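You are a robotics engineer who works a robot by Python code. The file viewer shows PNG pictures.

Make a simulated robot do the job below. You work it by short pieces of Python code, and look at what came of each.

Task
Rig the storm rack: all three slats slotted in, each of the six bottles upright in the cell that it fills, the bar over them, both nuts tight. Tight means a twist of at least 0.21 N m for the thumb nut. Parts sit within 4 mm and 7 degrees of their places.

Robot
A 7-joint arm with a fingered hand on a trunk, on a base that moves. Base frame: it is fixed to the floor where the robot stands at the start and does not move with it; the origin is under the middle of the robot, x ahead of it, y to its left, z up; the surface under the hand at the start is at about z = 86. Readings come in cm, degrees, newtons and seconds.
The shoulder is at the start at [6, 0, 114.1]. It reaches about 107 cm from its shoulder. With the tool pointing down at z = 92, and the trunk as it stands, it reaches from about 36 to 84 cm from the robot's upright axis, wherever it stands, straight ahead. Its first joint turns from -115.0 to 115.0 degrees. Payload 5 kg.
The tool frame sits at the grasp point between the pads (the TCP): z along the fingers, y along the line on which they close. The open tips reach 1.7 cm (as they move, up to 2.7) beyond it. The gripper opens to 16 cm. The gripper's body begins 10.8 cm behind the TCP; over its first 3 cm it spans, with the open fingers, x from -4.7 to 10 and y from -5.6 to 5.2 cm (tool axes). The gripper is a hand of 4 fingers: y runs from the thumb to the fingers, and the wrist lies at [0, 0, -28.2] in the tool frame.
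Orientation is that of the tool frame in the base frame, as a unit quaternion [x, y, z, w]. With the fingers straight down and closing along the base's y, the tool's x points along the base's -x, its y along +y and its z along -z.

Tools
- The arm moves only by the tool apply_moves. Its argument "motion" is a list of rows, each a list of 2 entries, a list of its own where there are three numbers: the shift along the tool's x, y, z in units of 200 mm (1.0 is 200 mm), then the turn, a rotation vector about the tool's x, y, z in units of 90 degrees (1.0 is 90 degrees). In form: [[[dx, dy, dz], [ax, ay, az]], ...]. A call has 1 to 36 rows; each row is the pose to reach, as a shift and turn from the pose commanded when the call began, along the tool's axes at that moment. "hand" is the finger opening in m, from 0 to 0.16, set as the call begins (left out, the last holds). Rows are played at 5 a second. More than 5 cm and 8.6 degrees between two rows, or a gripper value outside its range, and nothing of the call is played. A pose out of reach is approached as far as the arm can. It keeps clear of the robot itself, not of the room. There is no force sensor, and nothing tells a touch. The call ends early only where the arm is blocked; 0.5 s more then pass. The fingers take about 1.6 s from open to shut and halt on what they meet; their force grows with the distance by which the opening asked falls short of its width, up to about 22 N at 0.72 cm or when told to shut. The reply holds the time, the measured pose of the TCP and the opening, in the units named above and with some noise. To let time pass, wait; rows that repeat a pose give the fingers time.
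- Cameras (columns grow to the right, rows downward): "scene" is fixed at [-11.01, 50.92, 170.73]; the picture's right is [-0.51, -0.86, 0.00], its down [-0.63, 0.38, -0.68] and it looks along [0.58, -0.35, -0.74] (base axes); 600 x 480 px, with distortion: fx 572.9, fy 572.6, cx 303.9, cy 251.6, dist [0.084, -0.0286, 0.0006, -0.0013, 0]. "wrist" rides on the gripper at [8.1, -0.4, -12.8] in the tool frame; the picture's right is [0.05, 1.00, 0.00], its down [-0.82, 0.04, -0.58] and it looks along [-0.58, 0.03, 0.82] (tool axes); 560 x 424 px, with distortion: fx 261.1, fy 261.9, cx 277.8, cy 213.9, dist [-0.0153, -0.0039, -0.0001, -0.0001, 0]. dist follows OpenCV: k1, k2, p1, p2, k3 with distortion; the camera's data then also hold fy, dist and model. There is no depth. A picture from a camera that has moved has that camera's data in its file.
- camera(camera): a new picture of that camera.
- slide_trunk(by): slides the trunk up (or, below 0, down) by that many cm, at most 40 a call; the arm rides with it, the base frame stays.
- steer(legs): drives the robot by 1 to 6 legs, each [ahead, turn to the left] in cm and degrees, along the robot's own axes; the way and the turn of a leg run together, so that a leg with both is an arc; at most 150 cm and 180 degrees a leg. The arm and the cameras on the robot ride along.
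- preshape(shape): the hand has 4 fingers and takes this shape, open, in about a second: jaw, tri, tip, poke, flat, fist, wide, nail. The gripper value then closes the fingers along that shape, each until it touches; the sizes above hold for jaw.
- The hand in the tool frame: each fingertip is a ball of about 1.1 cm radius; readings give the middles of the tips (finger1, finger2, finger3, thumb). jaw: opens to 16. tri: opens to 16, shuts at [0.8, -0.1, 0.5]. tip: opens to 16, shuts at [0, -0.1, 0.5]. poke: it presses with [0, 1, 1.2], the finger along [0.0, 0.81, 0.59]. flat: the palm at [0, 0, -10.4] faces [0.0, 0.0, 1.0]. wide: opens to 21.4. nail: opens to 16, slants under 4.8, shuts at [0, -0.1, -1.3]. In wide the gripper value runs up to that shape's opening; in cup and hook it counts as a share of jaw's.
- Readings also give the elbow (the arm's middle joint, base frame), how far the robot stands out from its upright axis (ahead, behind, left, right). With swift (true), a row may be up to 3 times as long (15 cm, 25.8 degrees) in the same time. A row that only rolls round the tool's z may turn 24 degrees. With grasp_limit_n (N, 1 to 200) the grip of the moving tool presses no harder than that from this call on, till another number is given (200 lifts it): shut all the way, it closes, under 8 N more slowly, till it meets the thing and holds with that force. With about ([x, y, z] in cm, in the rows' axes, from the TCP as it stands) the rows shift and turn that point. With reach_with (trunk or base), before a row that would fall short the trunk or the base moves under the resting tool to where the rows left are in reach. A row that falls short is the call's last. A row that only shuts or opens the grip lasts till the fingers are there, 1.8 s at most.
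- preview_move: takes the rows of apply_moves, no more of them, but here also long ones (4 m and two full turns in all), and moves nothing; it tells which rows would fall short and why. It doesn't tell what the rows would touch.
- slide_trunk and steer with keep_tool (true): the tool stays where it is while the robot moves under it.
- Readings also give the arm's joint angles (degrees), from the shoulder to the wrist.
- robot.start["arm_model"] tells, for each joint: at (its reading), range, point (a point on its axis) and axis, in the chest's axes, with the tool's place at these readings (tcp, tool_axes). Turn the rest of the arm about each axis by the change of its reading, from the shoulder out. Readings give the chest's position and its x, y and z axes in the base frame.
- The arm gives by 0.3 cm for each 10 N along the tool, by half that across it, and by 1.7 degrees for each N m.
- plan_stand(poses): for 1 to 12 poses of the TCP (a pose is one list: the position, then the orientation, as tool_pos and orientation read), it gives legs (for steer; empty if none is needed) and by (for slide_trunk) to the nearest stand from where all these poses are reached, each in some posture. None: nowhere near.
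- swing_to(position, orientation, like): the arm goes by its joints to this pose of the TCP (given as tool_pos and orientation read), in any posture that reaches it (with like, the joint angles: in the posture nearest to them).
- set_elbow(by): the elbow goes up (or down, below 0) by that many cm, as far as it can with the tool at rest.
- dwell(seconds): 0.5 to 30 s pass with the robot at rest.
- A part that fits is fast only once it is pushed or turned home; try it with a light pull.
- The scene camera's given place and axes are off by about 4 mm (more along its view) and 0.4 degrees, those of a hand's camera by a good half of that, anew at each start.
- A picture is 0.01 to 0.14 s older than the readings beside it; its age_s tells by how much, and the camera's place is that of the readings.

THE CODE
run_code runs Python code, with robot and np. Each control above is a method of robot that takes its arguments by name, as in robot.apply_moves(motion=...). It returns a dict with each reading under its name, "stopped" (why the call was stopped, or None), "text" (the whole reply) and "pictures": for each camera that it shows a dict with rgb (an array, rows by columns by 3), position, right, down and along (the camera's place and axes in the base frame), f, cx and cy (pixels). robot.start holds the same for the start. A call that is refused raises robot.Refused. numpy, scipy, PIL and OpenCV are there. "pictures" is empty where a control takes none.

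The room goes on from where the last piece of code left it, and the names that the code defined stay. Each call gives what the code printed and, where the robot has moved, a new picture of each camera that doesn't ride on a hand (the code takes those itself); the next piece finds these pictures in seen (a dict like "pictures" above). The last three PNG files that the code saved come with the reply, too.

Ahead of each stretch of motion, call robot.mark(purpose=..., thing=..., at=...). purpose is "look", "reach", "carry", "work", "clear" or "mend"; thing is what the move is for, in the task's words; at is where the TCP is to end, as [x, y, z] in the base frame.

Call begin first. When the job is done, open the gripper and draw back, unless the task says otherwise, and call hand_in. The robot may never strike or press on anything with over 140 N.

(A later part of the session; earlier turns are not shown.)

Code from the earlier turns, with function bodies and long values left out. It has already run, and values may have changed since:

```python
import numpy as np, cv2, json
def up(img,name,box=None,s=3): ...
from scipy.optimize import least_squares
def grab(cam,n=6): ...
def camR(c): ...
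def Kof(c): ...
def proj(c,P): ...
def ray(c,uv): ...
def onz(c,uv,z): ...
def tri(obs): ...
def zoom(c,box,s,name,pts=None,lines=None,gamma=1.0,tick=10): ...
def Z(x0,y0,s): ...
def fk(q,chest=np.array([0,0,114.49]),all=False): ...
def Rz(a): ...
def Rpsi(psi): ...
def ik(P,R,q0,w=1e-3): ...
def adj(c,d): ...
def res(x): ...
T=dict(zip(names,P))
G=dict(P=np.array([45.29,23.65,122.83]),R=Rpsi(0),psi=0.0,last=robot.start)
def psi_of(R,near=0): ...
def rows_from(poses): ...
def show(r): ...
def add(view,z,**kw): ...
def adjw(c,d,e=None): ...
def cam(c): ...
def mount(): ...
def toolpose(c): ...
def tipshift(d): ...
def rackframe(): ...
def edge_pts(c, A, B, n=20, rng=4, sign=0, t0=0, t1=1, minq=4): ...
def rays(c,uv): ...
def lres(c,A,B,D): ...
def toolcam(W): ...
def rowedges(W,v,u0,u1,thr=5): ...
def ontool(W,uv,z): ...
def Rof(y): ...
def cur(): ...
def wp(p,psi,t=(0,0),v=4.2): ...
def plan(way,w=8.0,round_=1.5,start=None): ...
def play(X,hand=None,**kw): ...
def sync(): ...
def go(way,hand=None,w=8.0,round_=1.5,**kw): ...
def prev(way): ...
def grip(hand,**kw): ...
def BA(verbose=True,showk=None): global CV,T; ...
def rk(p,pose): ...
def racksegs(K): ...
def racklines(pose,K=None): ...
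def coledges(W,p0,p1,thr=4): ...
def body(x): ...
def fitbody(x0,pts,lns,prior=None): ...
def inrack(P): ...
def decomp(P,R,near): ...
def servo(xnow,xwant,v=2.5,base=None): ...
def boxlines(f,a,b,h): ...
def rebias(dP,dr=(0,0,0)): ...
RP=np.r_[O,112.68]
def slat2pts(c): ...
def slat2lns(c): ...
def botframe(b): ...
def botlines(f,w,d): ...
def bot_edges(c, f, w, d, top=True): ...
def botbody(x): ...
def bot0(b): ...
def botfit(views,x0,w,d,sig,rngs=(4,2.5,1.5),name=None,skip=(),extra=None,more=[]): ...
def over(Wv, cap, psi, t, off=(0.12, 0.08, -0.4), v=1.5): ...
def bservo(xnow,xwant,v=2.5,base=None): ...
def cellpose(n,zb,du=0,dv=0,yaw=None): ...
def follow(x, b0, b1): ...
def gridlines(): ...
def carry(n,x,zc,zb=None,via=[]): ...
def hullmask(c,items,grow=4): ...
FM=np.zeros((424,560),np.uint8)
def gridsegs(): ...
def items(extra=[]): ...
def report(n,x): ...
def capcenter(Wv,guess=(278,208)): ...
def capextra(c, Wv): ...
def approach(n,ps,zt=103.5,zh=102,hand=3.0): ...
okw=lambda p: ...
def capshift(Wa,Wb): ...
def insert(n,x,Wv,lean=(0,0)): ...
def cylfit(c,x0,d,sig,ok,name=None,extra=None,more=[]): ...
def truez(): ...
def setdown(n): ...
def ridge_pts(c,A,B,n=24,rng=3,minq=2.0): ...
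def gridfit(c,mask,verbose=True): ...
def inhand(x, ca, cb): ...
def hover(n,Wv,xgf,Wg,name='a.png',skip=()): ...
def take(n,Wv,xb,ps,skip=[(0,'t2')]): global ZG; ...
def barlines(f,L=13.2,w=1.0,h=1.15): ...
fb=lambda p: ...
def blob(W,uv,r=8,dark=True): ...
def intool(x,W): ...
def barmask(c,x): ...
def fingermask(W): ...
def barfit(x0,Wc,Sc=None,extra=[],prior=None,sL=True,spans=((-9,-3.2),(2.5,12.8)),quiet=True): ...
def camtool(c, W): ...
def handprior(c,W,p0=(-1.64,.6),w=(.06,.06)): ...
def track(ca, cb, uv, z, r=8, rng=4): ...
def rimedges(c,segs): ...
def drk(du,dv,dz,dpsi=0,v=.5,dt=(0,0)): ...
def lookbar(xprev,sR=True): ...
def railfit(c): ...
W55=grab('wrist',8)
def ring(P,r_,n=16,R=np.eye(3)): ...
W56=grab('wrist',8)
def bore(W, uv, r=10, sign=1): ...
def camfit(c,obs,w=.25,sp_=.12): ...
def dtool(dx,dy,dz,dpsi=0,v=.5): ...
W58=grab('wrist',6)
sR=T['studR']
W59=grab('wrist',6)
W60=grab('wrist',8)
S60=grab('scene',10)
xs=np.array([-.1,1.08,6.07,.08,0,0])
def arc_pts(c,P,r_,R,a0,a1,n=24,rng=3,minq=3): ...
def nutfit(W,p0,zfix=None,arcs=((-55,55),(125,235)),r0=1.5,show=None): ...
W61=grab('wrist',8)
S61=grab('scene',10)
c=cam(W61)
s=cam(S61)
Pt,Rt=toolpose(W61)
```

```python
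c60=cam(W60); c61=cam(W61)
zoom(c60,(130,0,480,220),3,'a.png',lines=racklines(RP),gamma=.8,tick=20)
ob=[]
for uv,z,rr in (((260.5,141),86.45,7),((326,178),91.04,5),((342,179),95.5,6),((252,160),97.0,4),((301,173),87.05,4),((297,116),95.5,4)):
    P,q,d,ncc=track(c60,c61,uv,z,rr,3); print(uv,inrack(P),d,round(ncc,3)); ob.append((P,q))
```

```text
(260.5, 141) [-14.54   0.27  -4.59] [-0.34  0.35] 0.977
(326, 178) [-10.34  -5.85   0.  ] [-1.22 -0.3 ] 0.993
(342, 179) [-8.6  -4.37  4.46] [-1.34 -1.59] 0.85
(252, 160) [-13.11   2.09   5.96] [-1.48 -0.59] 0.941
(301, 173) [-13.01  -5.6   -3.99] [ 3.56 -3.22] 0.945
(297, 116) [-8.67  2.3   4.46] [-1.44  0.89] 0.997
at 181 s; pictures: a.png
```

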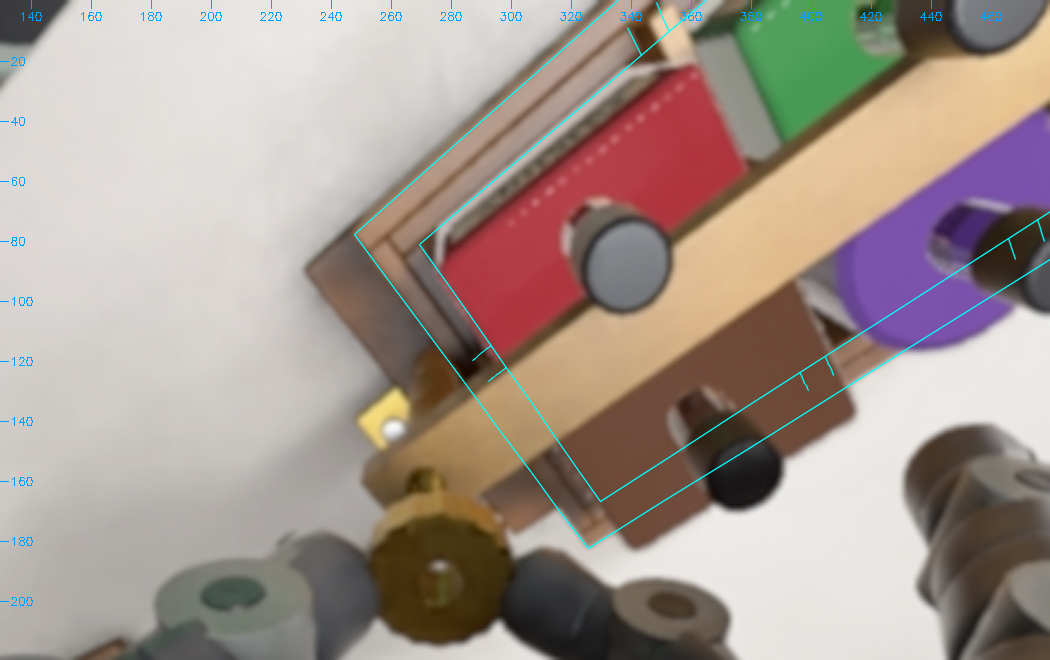

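```python
def barmask(c,x):
    f=body(x)[0]; m=np.zeros(c['rgb'].shape[:2],np.uint8)
    for a0 in np.arange(-13.2,13.1,2.2):
        P=f([(a,b,z) for a in(a0,a0+2.2) for b in(-1,1) for z in(0,-1.25)])
        if ((P-c['position'])@c['along']).min()<2: continue
        uv=proj(c,P)
        if np.abs(uv).max()>1200: continue
        cv2.fillConvexPoly(m,cv2.convexHull(uv.round().astype(np.int32)),1)
    return cv2.dilate(m,np.ones((7,7),np.uint8))
def reg(W,verbose=True):
    c=cam(W); m=FM|hullmask(c,items(),2)|barmask(c,xs); cv2.circle(m,(276,190),32,1,-1)
    return gridfit(c,m,verbose)
g60=reg(W60); g61=reg(W61)
for g,W in((g60,W60),(g61,W61)):
    Pt,Rt=camtool(g,W); print(Pt,'stud in tool',Rt.T@(sR-Pt),proj(g,[sR-[0,0,1.22],T['screwR']]))
ob=[]
for uv,z,rr in (((260.5,141),86.45,7),((326,178),91.04,5),((252,160),97.0,4),((248,78),91.04,6),((233,90),87.05,6),((339,88),99.5,16),((378,158),99.5,13),((360,22),95.5,6),((413,137),95.5,5)):
    P,q,d,ncc=track(g60,g61,uv,z,rr,2); print(uv,inrack(P),d,round(ncc,3))
    if ncc>.93: ob.append((P,q))
f61=camfit(g61,ob,.4); Pt,Rt=camtool(f61,W61); print(Pt,'stud in tool',Rt.T@(sR-Pt))
```

```text
grid [ 0.07 -0.05 -0.01 -0.01 -0.01 -0.    0.    0.01  0.  ] sN:11 -0.0/0.1 | sR:4 0.1/0.6 | A-:1 -0.1/0.0 | A+:2 0.2/0.0
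grid [ 0.01  0.01  0.03  0.   -0.   -0.01  0.   -0.01  0.  ] sN:11 -0.0/0.1 | sR:17 -0.0/0.3 | A-:1 -0.0/0.0 | A+:1 -0.2/0.0
[ 47.28  26.92 102.85] stud in tool [ 0.12 -0.21  4.53] [[273.18 161.04]
 [261.11 143.05]]
[ 47.43  26.49 100.82] stud in tool [0.38 0.14 2.5 ] [[278.02 169.95]
 [263.48 147.74]]
(260.5, 141) [-14.62   0.22  -4.59] [ 0.06 -0.22] 0.977
(326, 178) [-10.42  -5.9    0.  ] [-0.59 -0.78] 0.994
(252, 160) [-13.18   2.05   5.96] [-0.89 -1.34] 0.941
(248, 78) [-10.72   6.2    0.  ] [-0.24 -0.19] 0.988
(233, 90) [-13.31   6.11  -3.99] [ 0.01 -0.07] 0.998
(339, 88) [-5.55  3.09  8.46] [-1.29 -0.25] 0.972
(378, 158) [-5.62 -2.15  8.46] [-1.44 -0.77] 0.972
(360, 22) [-2.33  4.56  4.46] [-2.23  0.94] 0.986
(413, 137) [-2.42 -4.55  4.46] [-1.61 -0.23] 0.998
camfit [-0.    0.04  0.17 -0.01  0.03  0.02] [-0.31 -0.13 -0.11  0.2   0.51  0.55 -0.    0.16 -0.1  -0.03 -0.32  0.05 -0.31 -0.09  0.62 -0.34 -0.09 -0.24]
[ 47.42  26.54 100.98] stud in tool [0.36 0.11 2.67]
at 181 s; pictures: none, as the robot has not moved
```

```python
def looknut(Wprev,gprev,stud,feats,zn=.62,n=8,name='a.png'):
    W=grab('wrist',n); c=cam(W); ob=[]
    for uv,z,rr in feats:
        P,q,d,ncc=track(gprev,c,uv,z,rr,3)
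        if ncc>.93 and np.abs(d).max()<5: ob.append((P,q))
    g=camfit(c,ob,.4); Pt,Rt=camtool(g,W); print(len(ob),'tcp',Pt,'stud in tool',Rt.T@(stud-Pt)); print('nut',nutfit(W,(.29,.03,zn),zn,show=name))
    return W,g
FR=(((260.5,141),86.45,7),((326,178),91.04,5),((252,160),97.0,4),((248,78),91.04,6),((233,90),87.05,6),((339,88),99.5,16),((378,158),99.5,13),((360,22),95.5,6),((413,137),95.5,5))
r=go([dtool(.07,.065,.2,0,.2),dtool(.07,.065,.7,0,.25)],round_=1)
W62,g62=looknut(W60,g60,sR,FR)
S62=grab('scene',10); zoom(cam(S62),(228,244,260,282),26,'b.png',pts=[np.r_[sR[:2],camtool(g62,W62)[0][2]-.62],sR],tick=5,gamma=.7)
```

```text
t 182.0 rows 5 stopped None pos [ 47.31  26.64 100.36] err [-0.05  0.01  0.11] rot err(tool) [ 0.09 -0.11 -0.2 ] w 2.32 q [-22.2, 18.8, 12.3, 110.3, -21.3, 60.2, -51.2]
camfit [ 0.02 -0.03 -0.02  0.02  0.01 -0.05] [-0.32  0.06  0.3   0.16 -0.08  0.13 -0.3   0.25 -0.42 -0.27  0.72 -0.26]
6 tcp [ 47.32  26.62 100.34] stud in tool [0.24 0.06 2.02]
nut (array([0.29, 0.  , 0.62, 1.49]), np.float64(0.017), 48)
at 182 s; pictures: scene, a.png, b.png
```

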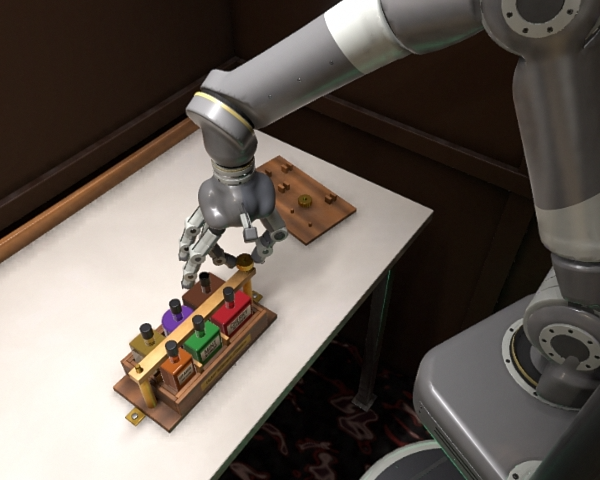

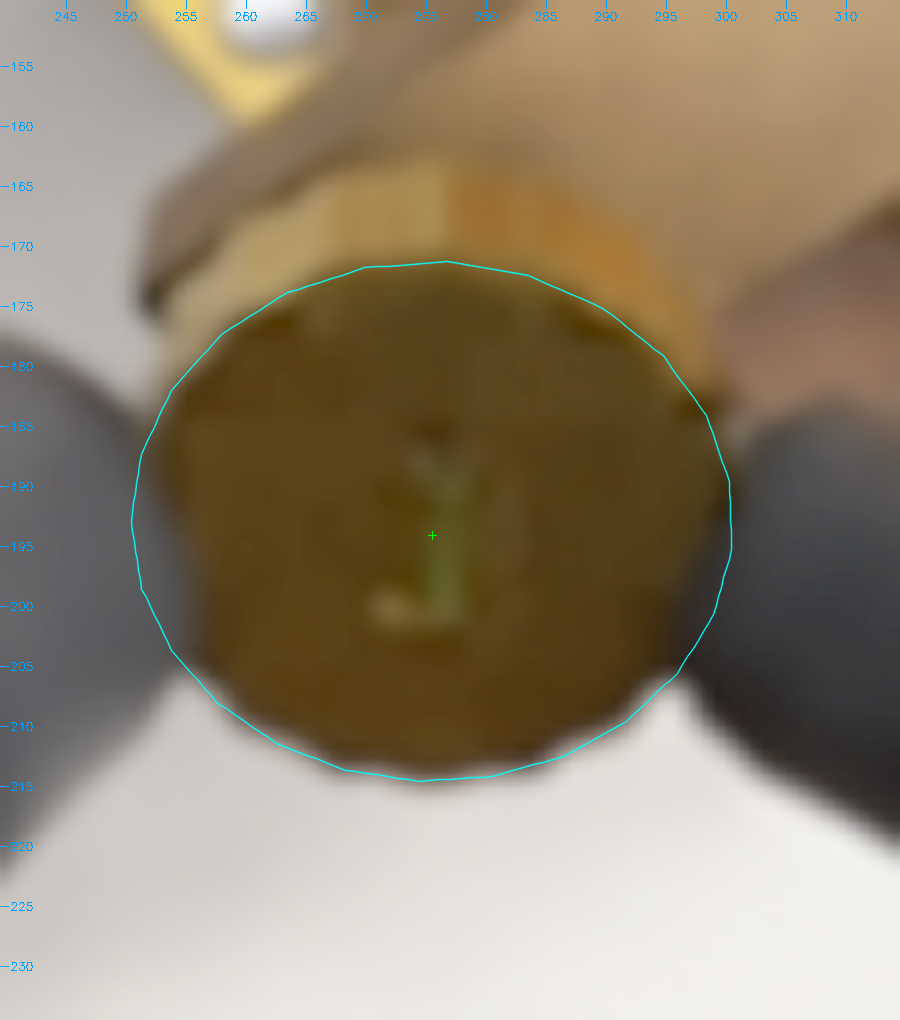

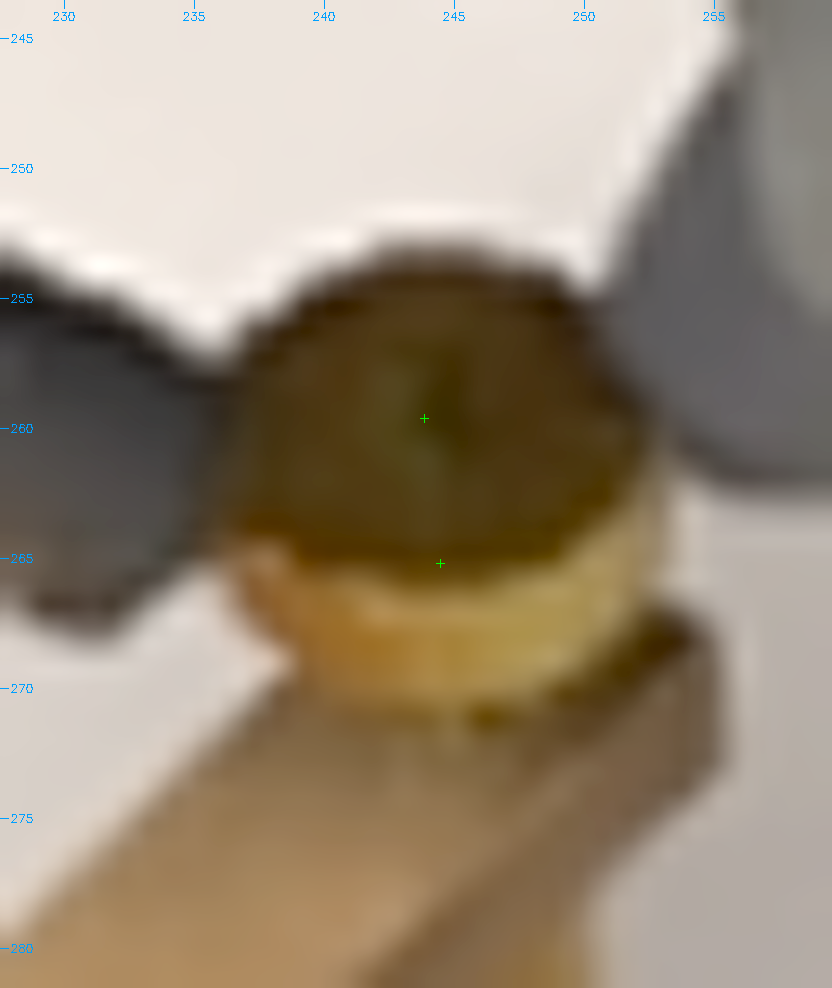

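```python
r=go([dtool(0,.02,.5,0,.2)],round_=1)
W63,g63=looknut(W60,g60,sR,FR); print(r['fingertips'])
S63=grab('scene',10); zoom(cam(S63),(228,244,260,282),26,'b.png',pts=[np.r_[sR[:2],camtool(g63,W63)[0][2]-.62],sR],tick=5,gamma=.7)
```

```text
t 182.9 rows 4 stopped None pos [47.34 26.66 99.99] err [-0.03  0.01  0.24] rot err(tool) [ 0.08 -0.18 -0.26] w 2.33 q [-22.2, 19.1, 12.3, 110.5, -21.2, 59.5, -51.0]
camfit [ 0.05 -0.04 -0.04  0.03  0.05 -0.1 ] [-0.47  0.03  0.31  0.16 -0.09 -0.06 -0.34  0.37 -0.49 -0.35  0.9  -0.18]
6 tcp [47.37 26.61 99.94] stud in tool [0.28 0.05 1.62]
nut (array([0.3 , 0.01, 0.62, 1.52]), np.float64(0.026), 48)
[[2.98, 9.56, 0.43], [0.01, 2.23, 0.59], [-3.0, 9.43, 0.37], [0.04, -2.35, 0.38]]
at 183 s; pictures: scene, a.png, b.png
```

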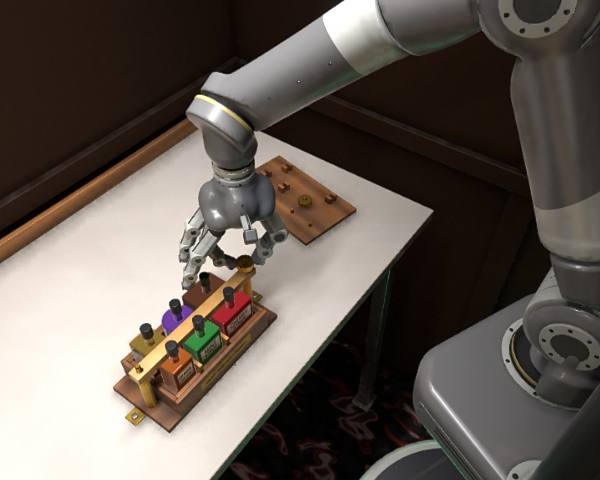

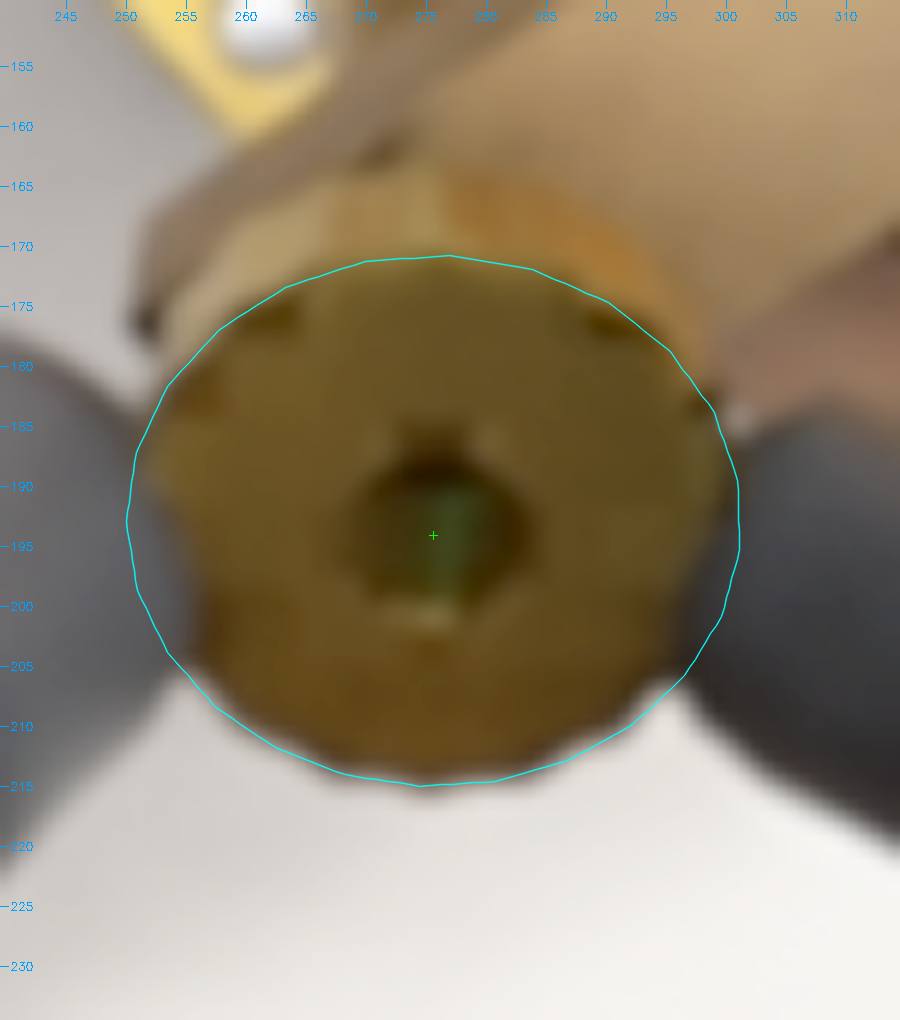

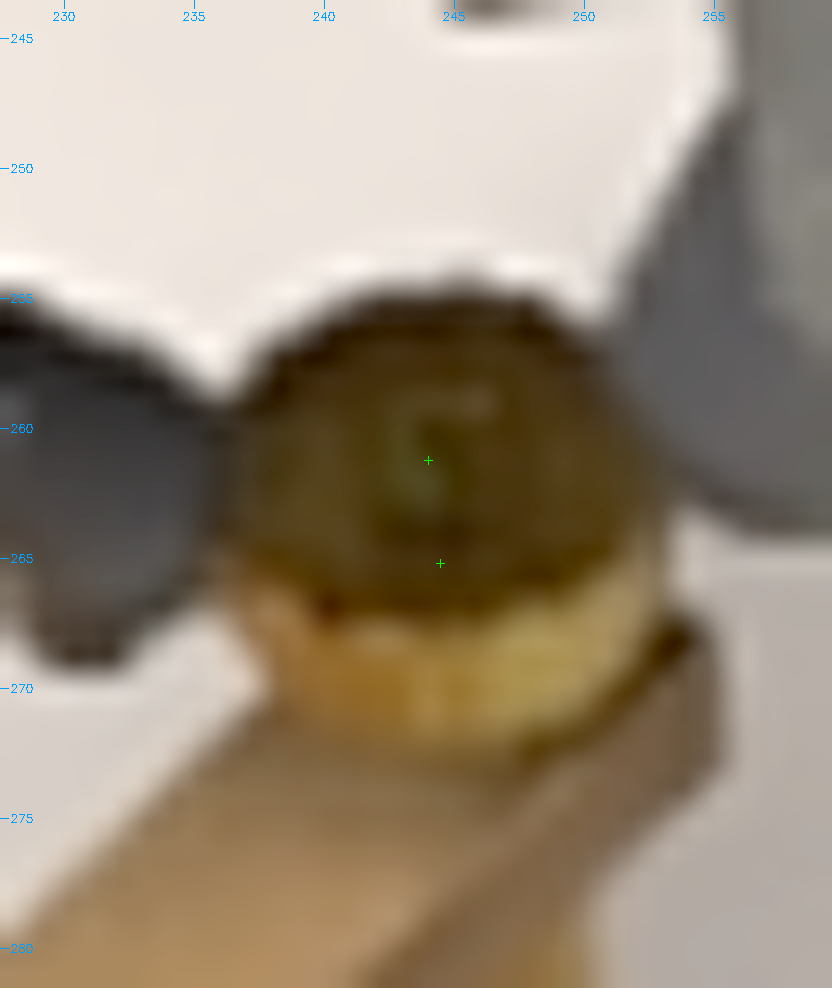

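```python
r=go([dtool(0,0,.3,0,.2)],round_=1)
W64,g64=looknut(W60,g60,sR,FR); print(r['fingertips'])
S64=grab('scene',10); zoom(cam(S64),(228,244,260,282),26,'b.png',pts=[np.r_[sR[:2],camtool(g64,W64)[0][2]-.62],sR],tick=5,gamma=.7)
```

```text
t 183.8 rows 3 stopped None pos [47.42 26.65 99.64] err [ 0.05 -0.    0.19] rot err(tool) [-0.04 -0.21 -0.15] w 2.33 q [-22.3, 19.5, 12.3, 110.5, -21.3, 58.9, -50.6]
camfit [ 0.06 -0.04 -0.    0.01  0.01 -0.05] [-0.32  0.13  0.17  0.25 -0.08  0.07 -0.3   0.41 -0.45 -0.46  0.85 -0.3 ]
6 tcp [47.47 26.61 99.63] stud in tool [0.38 0.02 1.32]
nut (array([ 0.23, -0.01,  0.62,  1.48]), np.float64(0.018), 48)
[[2.98, 9.56, 0.43], [0.04, 2.08, 0.56], [-3.0, 9.43, 0.37], [0.04, -2.35, 0.38]]
at 184 s; pictures: scene, a.png, b.png
```

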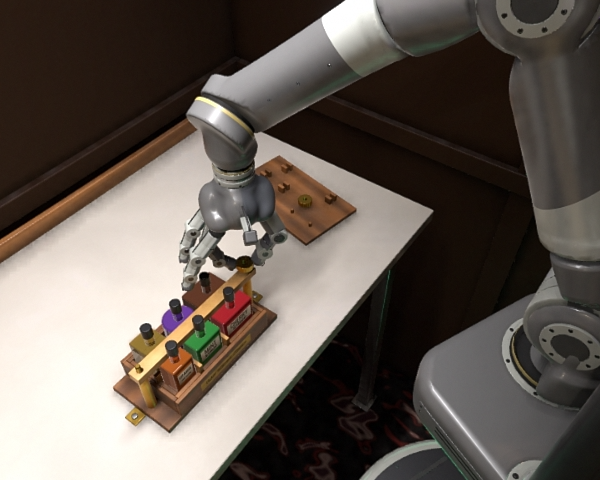

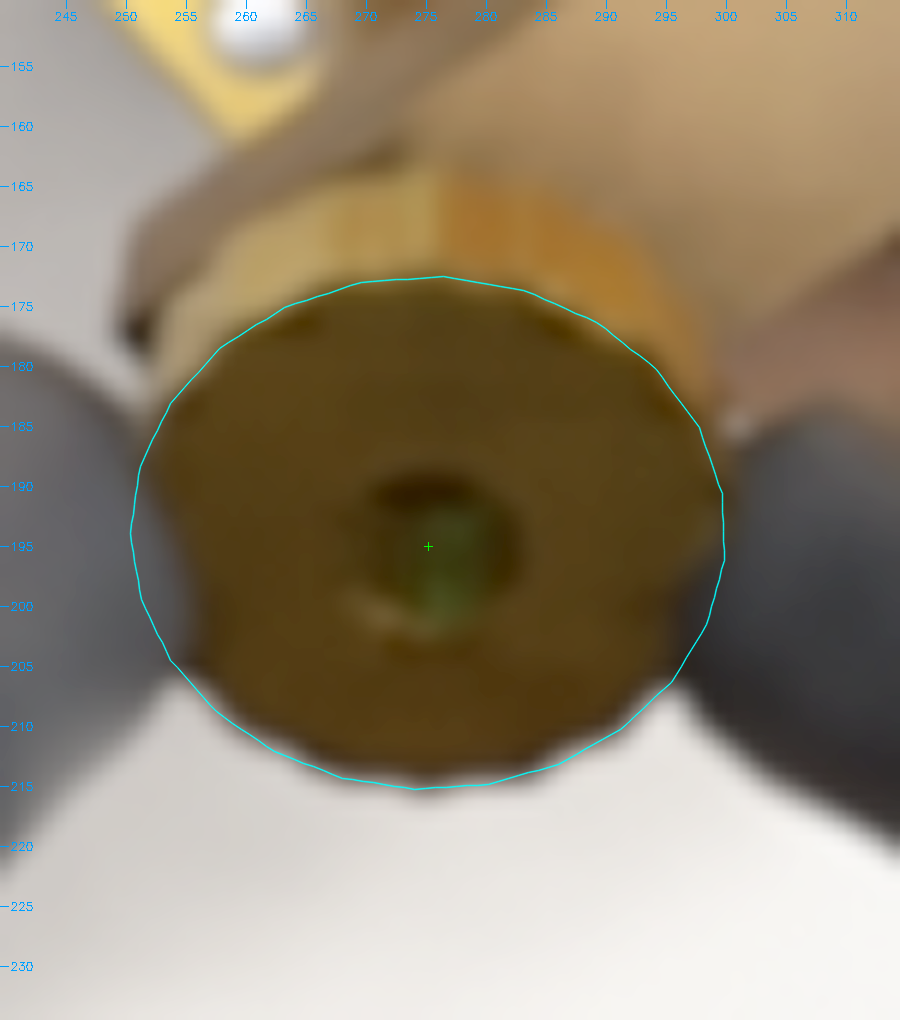

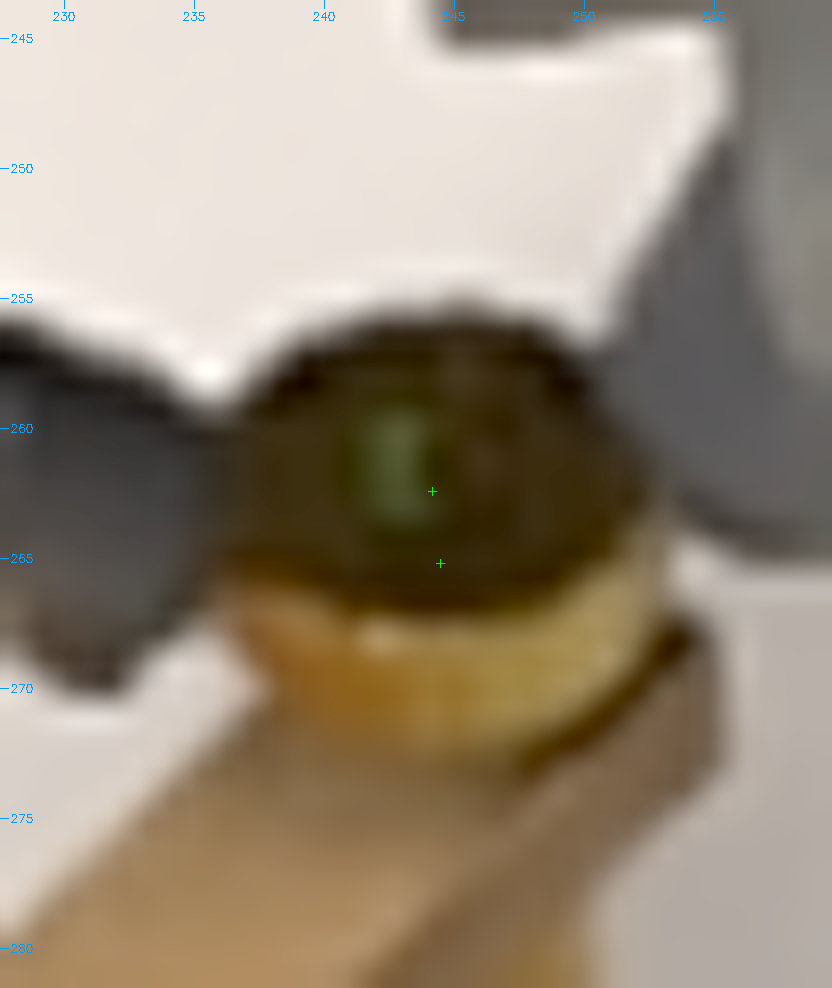

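```python
def stroke(dpsi,e=(0,0),feed=0.,shift=(0,0,0),w=8.,ease=2):
    # turn about the vertical through the tool point e, sinking by feed; shift (tool axes) is blended in at the start
    c0=cur(); e=np.r_[e,0]; C=c0[:3]+G['R']@e; sh=G['R']@np.array(shift,float)
    n=int(np.ceil(abs(dpsi)/w))+ease-1; v=np.ones(n)
    for i in range(ease-1): v[i]=v[-1-i]=(i+1)/ease
    f=np.cumsum(v)/v.sum(); X=[]
    for i,q in enumerate(f):
        y=c0.copy(); y[3]+=dpsi*q; y[:3]=C+sh*min(1,(i+1)/2)-Rof(y)@e-[0,0,feed*q]; X.append(y)
    return np.array(X)
robot.mark(purpose='work',thing='first thumb nut',at=[float(sR[0]),float(sR[1]),99.3])
r=play(stroke(-90,(.24,-.05),.1,(.08,0,.08))); print(r['fingertips'])
W65=grab('wrist',8); S65=grab('scene',10); c=cam(W65); Pt,Rt=toolpose(W65)
print('stud in tool',Rt.T@(sR-Pt),nutfit(W65,(.25,0,.55),.55,show='a.png'))
zoom(cam(S65),(215,225,280,290),14,'b.png',pts=[sR],tick=5,gamma=.7)
zoom(c,(0,0,560,424),2,'c.png',lines=racklines(RP),tick=50)
```

```text
t 186.7 rows 13 stopped None pos [47.05 26.39 99.55] err [ 0.03 -0.07  0.28] rot err(tool) [-0.07 -0.07 -0.03] w 2.34 q [-35.3, 18.6, -3.0, 111.4, -14.5, 58.4, 34.1]
[[2.98, 9.56, 0.43], [0.04, 2.08, 0.56], [-3.0, 9.43, 0.37], [0.04, -2.35, 0.38]]
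stud in tool [ 0.36 -0.04  1.24] (array([0.26, 0.02, 0.55, 1.49]), np.float64(0.029), 48)
at 187 s; pictures: scene, a.png, b.png, c.png
```

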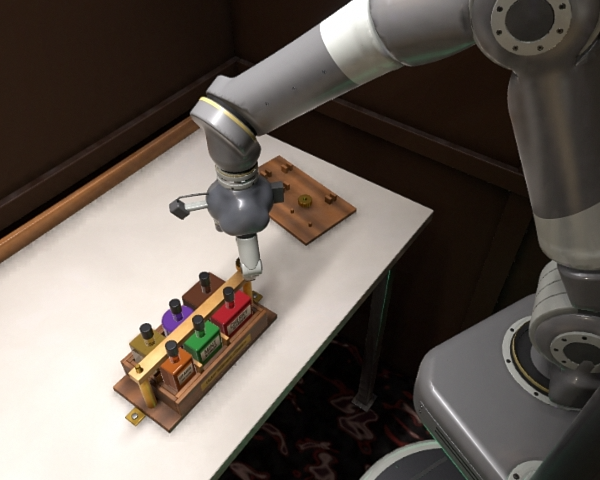

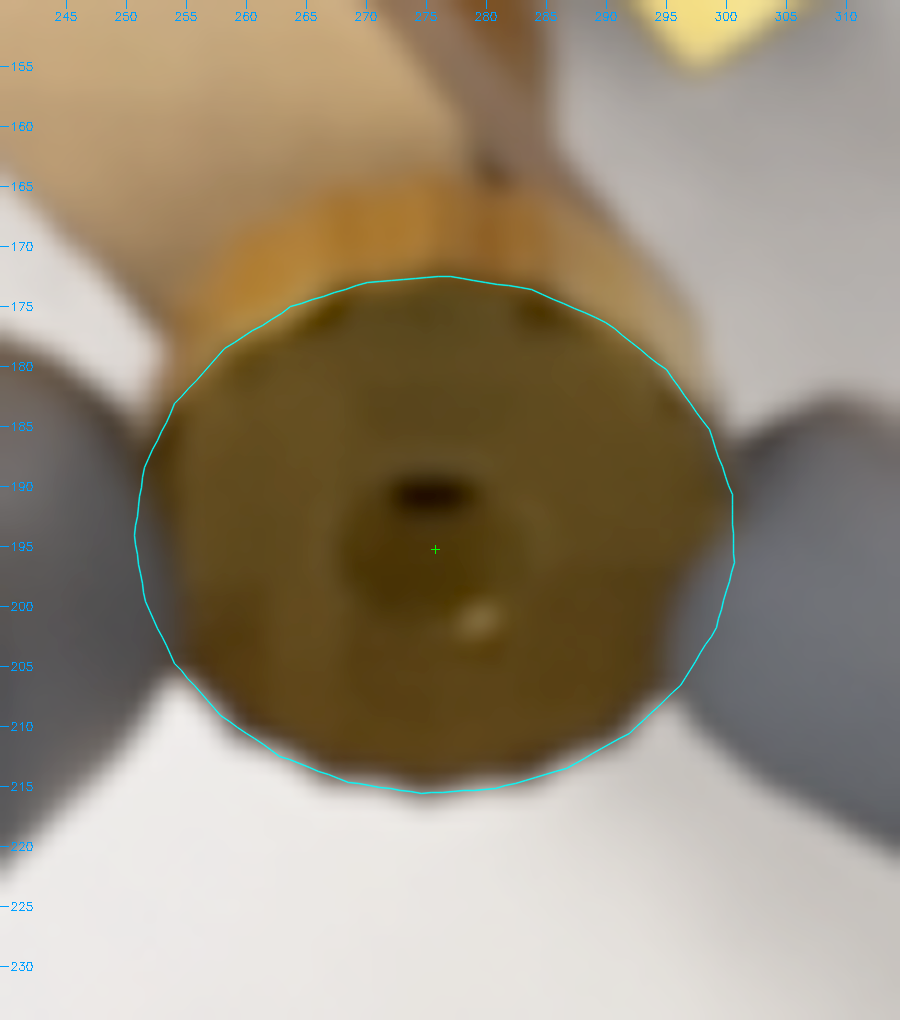

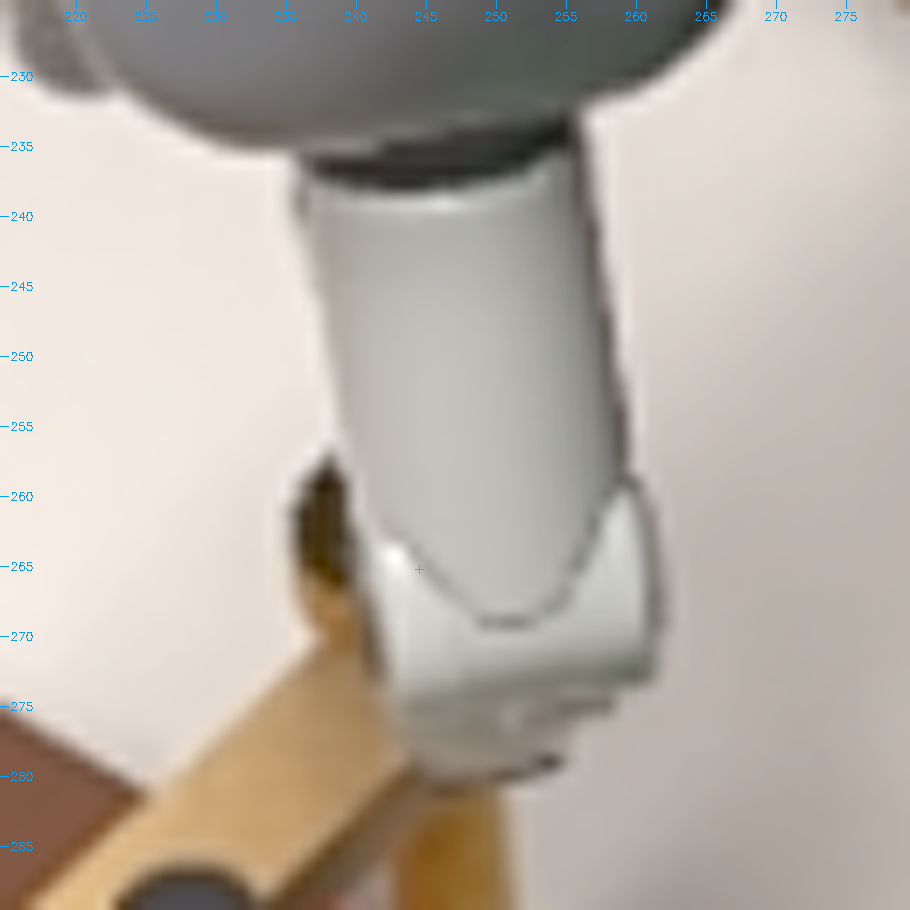

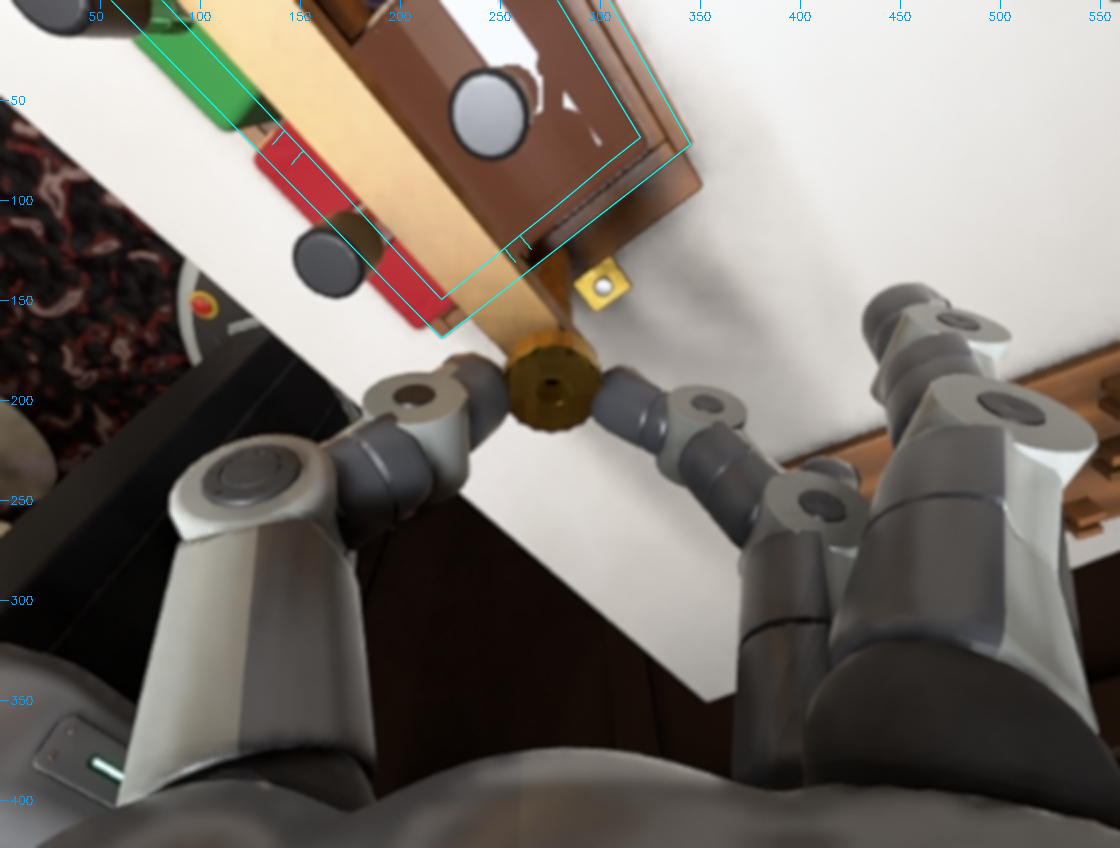

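```python
X=stroke(-115,(.26,-.05),.12,(0.03,0,0))
r=play(X); print(r['fingertips'],r['joints allow a turn about the tool\'s z of'])
W66=grab('wrist',8); S66=grab('scene',10); c=cam(W66); Pt,Rt=toolpose(W66)
print('stud in tool',Rt.T@(sR-Pt),nutfit(W66,(.25,0,.55),.55,show='a.png'))
zoom(cam(S66),(215,225,280,290),14,'b.png',pts=[sR],tick=5,gamma=.7)
zoom(c,(0,0,560,424),2,'c.png',lines=racklines(RP),tick=50)
```

```text
t 190.1 rows 16 stopped None pos [46.74 27.1  99.42] err [-0.09  0.21  0.27] rot err(tool) [ 0.29 -0.13 -0.29] w 2.37 q [-55.5, 20.5, -25.9, 111.4, -4.2, 59.1, 140.5]
[[2.98, 9.56, 0.43], [-0.03, 2.11, 0.49], [-3.0, 9.43, 0.37], [0.04, -2.35, 0.38]] [130.0, -350.0]
stud in tool [0.52 0.02 1.1 ] (array([ 0.23, -0.01,  0.55,  1.51]), np.float64(0.015), 48)
at 190 s; pictures: scene, a.png, b.png, c.png
```

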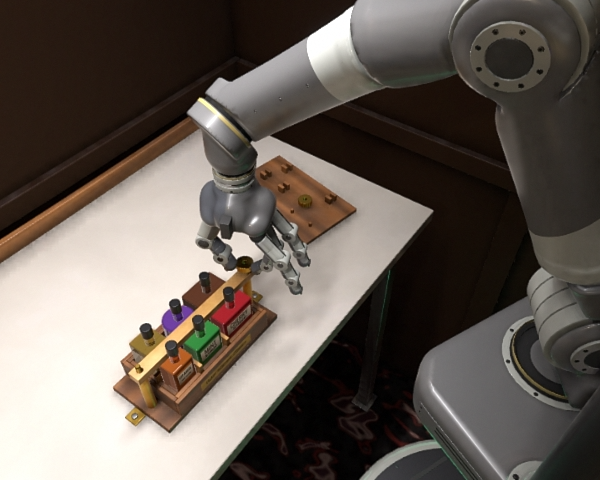

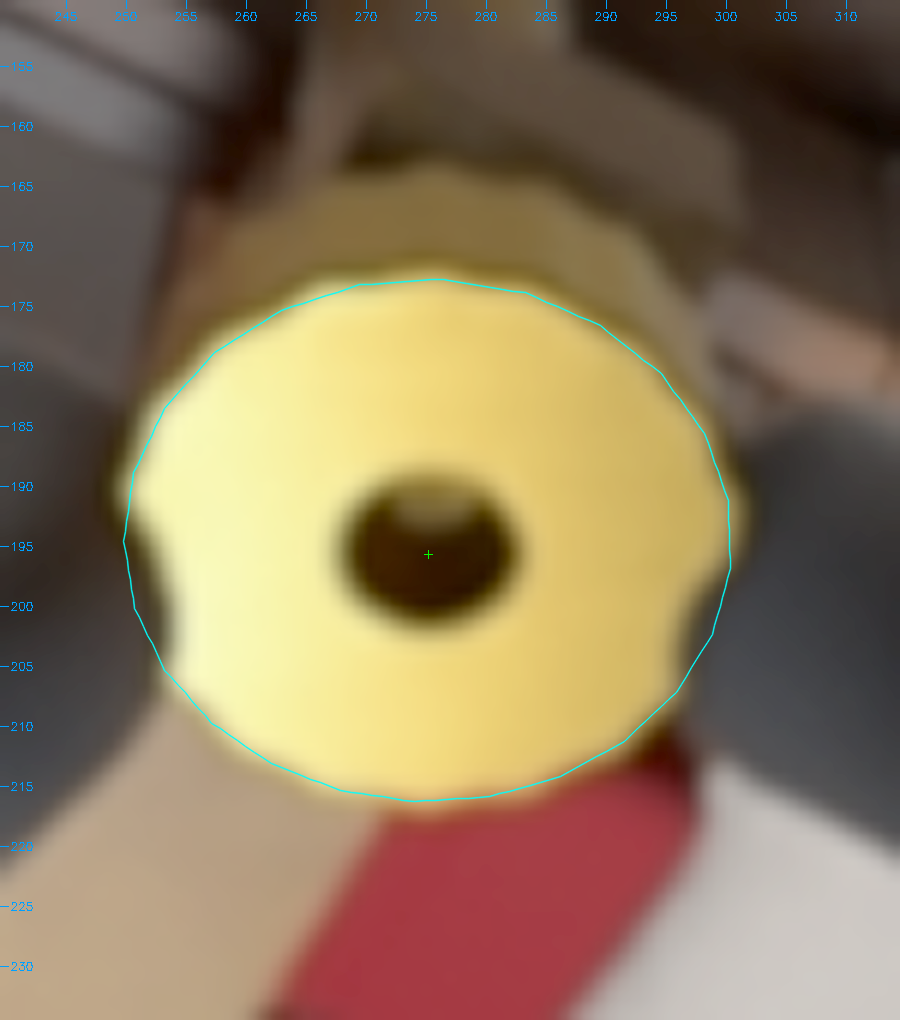

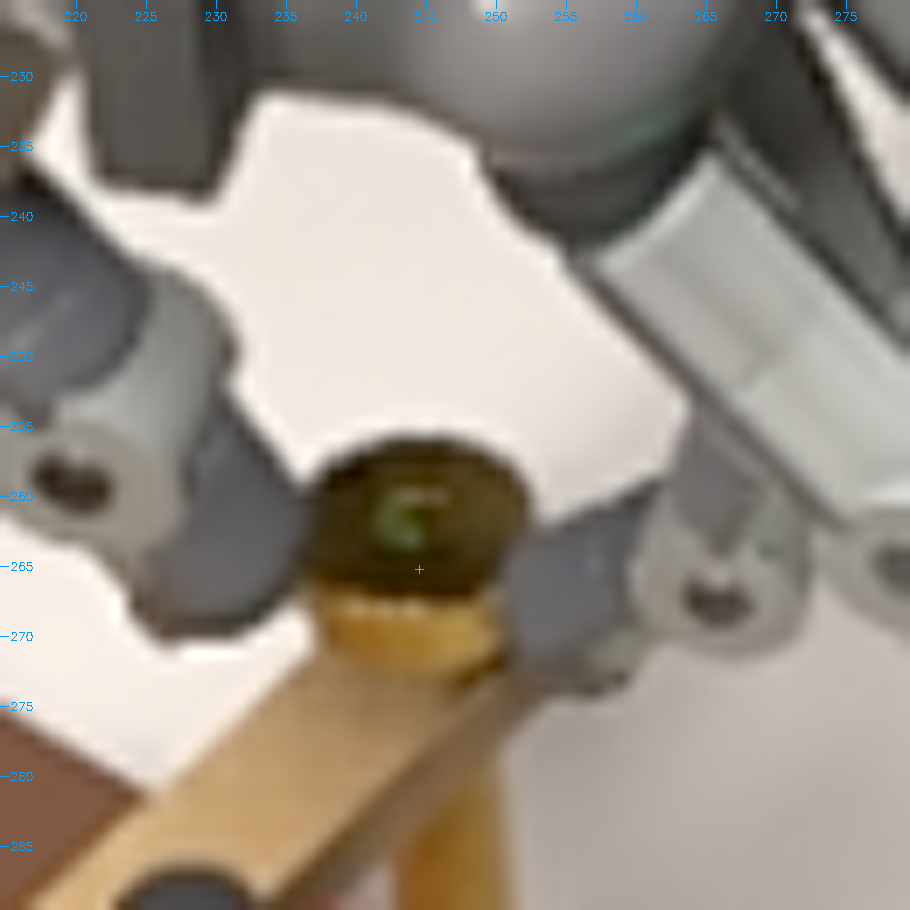

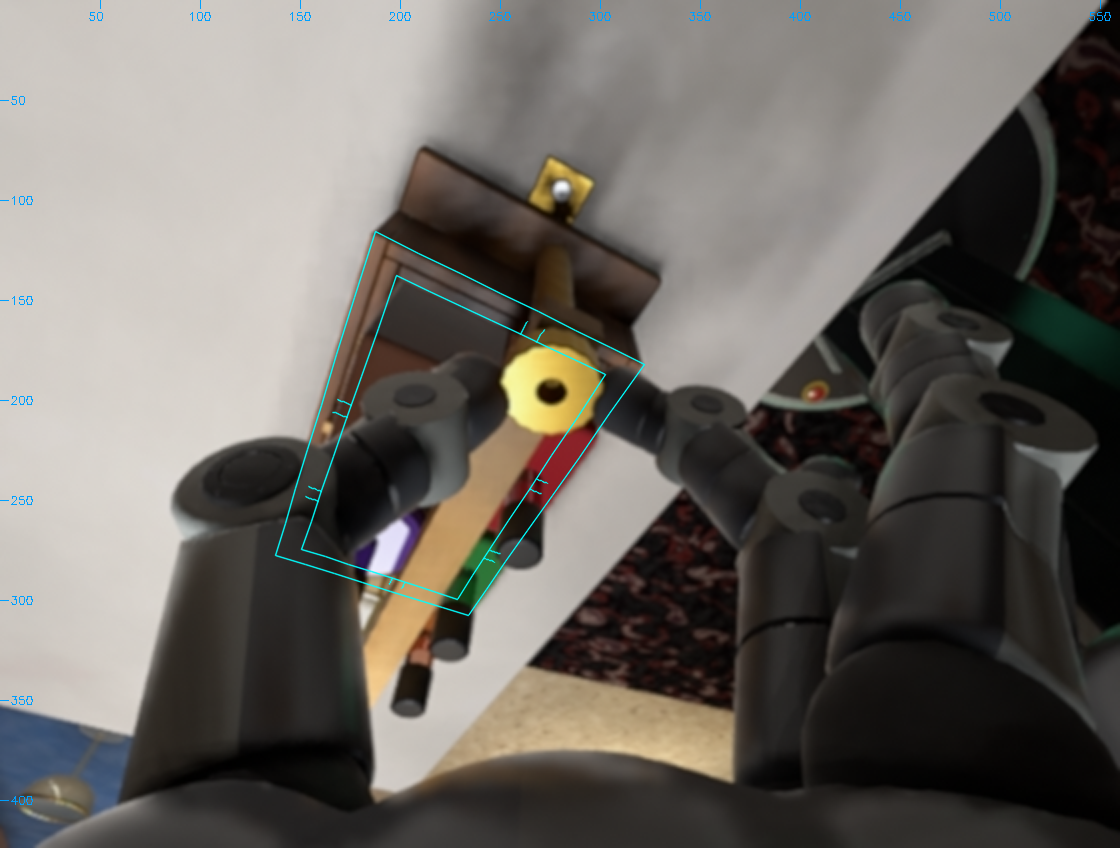

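```python
g66=reg(W66); Pt,Rt=camtool(g66,W66); print(Pt,'stud in tool',Rt.T@(sR-Pt),proj(g66,T['screwR']),bore(W66,proj(g66,T['screwR'])[0],4.5))
def nutz(W,g,stud,uv):
    # height at which the ray through the bore centre meets the stud's axis
    d=rays(g,np.array([uv]))[0]; h=d[:2]; t=(stud[:2]-g['position'][:2])@h/(h@h); P=g['position']+t*d; return P[2],(P[:2]-stud[:2])
print(nutz(W66,g66,sR,bore(W66,(275.2,195.6),10,-1)[:2]))
def scenenut(S,stud,z0):
    s=cam(S); out=[]
    # far edge of the dark top face against the table
    az=np.degrees(np.arctan2(*(stud-s['position'])[[1,0]]))
    uv=arc_pts(s,np.r_[stud[:2],z0],1.5,np.eye(3),az-35,az+35,12,2.5); D=rays(s,uv)
    f=lambda z:np.hypot(*((s['position']+D*((z[0]-s['position'][2])/D[:,2])[:,None])[:,:2]-stud[:2]).T)-1.5
    return least_squares(f,[z0],loss='soft_l1',f_scale=.03).x[0].round(3)
print([scenenut(S,sR,z) for S,z in((S61,100.3),(S62,99.7),(S63,99.3),(S64,99.2),(S66,99.15))])
```

```text
grid [-0.   -0.12 -0.05 -0.03  0.    0.01  0.    0.    0.  ] sF:11 0.0/0.1 | sR:16 0.0/0.1
[46.74 26.98 99.36] stud in tool [ 0.44 -0.08  1.05] [[280.34  95.25]] [280.21  94.99   3.86   4.91]
(np.float64(99.12384265552868), array([-0.04, -0.05]))
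[np.float64(100.412), np.float64(99.697), np.float64(99.348), np.float64(99.139), np.float64(99.076)]
at 190 s; pictures: none, as the robot has not moved
```

```python
r=play(stroke(-77,(.36,-.05),0.,(0.04,0,0))); print(r['fingertips'])
W67=grab('wrist',6); print(nutfit(W67,(.38,0,.3),.3))
r=grip(3.6); print(r['fingertips'])
W68=grab('wrist',8); S68=grab('scene',10); g68=reg(W68); Pt,Rt=camtool(g68,W68)
print(Pt,'stud in tool',Rt.T@(sR-Pt),nutfit(W68,(.38,0,.3),.3,show='a.png'))
zoom(cam(S68),(205,215,290,300),11,'b.png',pts=[sR],tick=5,gamma=.7)
zoom(g68,(0,0,560,424),2,'c.png',lines=racklines(RP),tick=50)
```

```text
t 192.6 rows 11 stopped None pos [47.25 27.18 99.4 ] err [-0.05  0.19  0.25] rot err(tool) [-0.16 -0.21 -0.24] w 2.38 q [-91.2, 54.0, -83.5, 110.3, 31.9, 87.1, 172.4]
[[3.01, 9.49, 0.52], [-0.03, 2.11, 0.49], [-3.0, 9.43, 0.37], [0.04, -2.35, 0.38]]
(array([0.47, 0.01, 0.3 , 1.47]), np.float64(0.037), 46)
t 193.9 rows 1 stopped None pos [47.37 27.03 99.23] err [0.07 0.04 0.08] rot err(tool) [-0.23 -0.02 -0.32] w 3.53 q [-91.1, 54.1, -83.3, 110.4, 32.0, 86.8, 172.3]
[[2.96, 11.21, -0.51], [-0.04, 2.8, 0.61], [-3.02, 11.43, -0.6], [0.03, -3.01, 0.44]]
grid [ 0.07 -0.09 -0.06 -0.02 -0.01 -0.02  0.    0.01  0.  ] sN:15 -0.0/0.1 | sR:10 0.0/0.1 | A+:1 0.3/0.0
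[47.44 26.94 99.17] stud in tool [0.33 0.19 0.86] (array([0.21, 0.17, 0.3 , 1.51]), np.float64(0.033), 46)
at 194 s; pictures: scene, a.png, b.png, c.png
```

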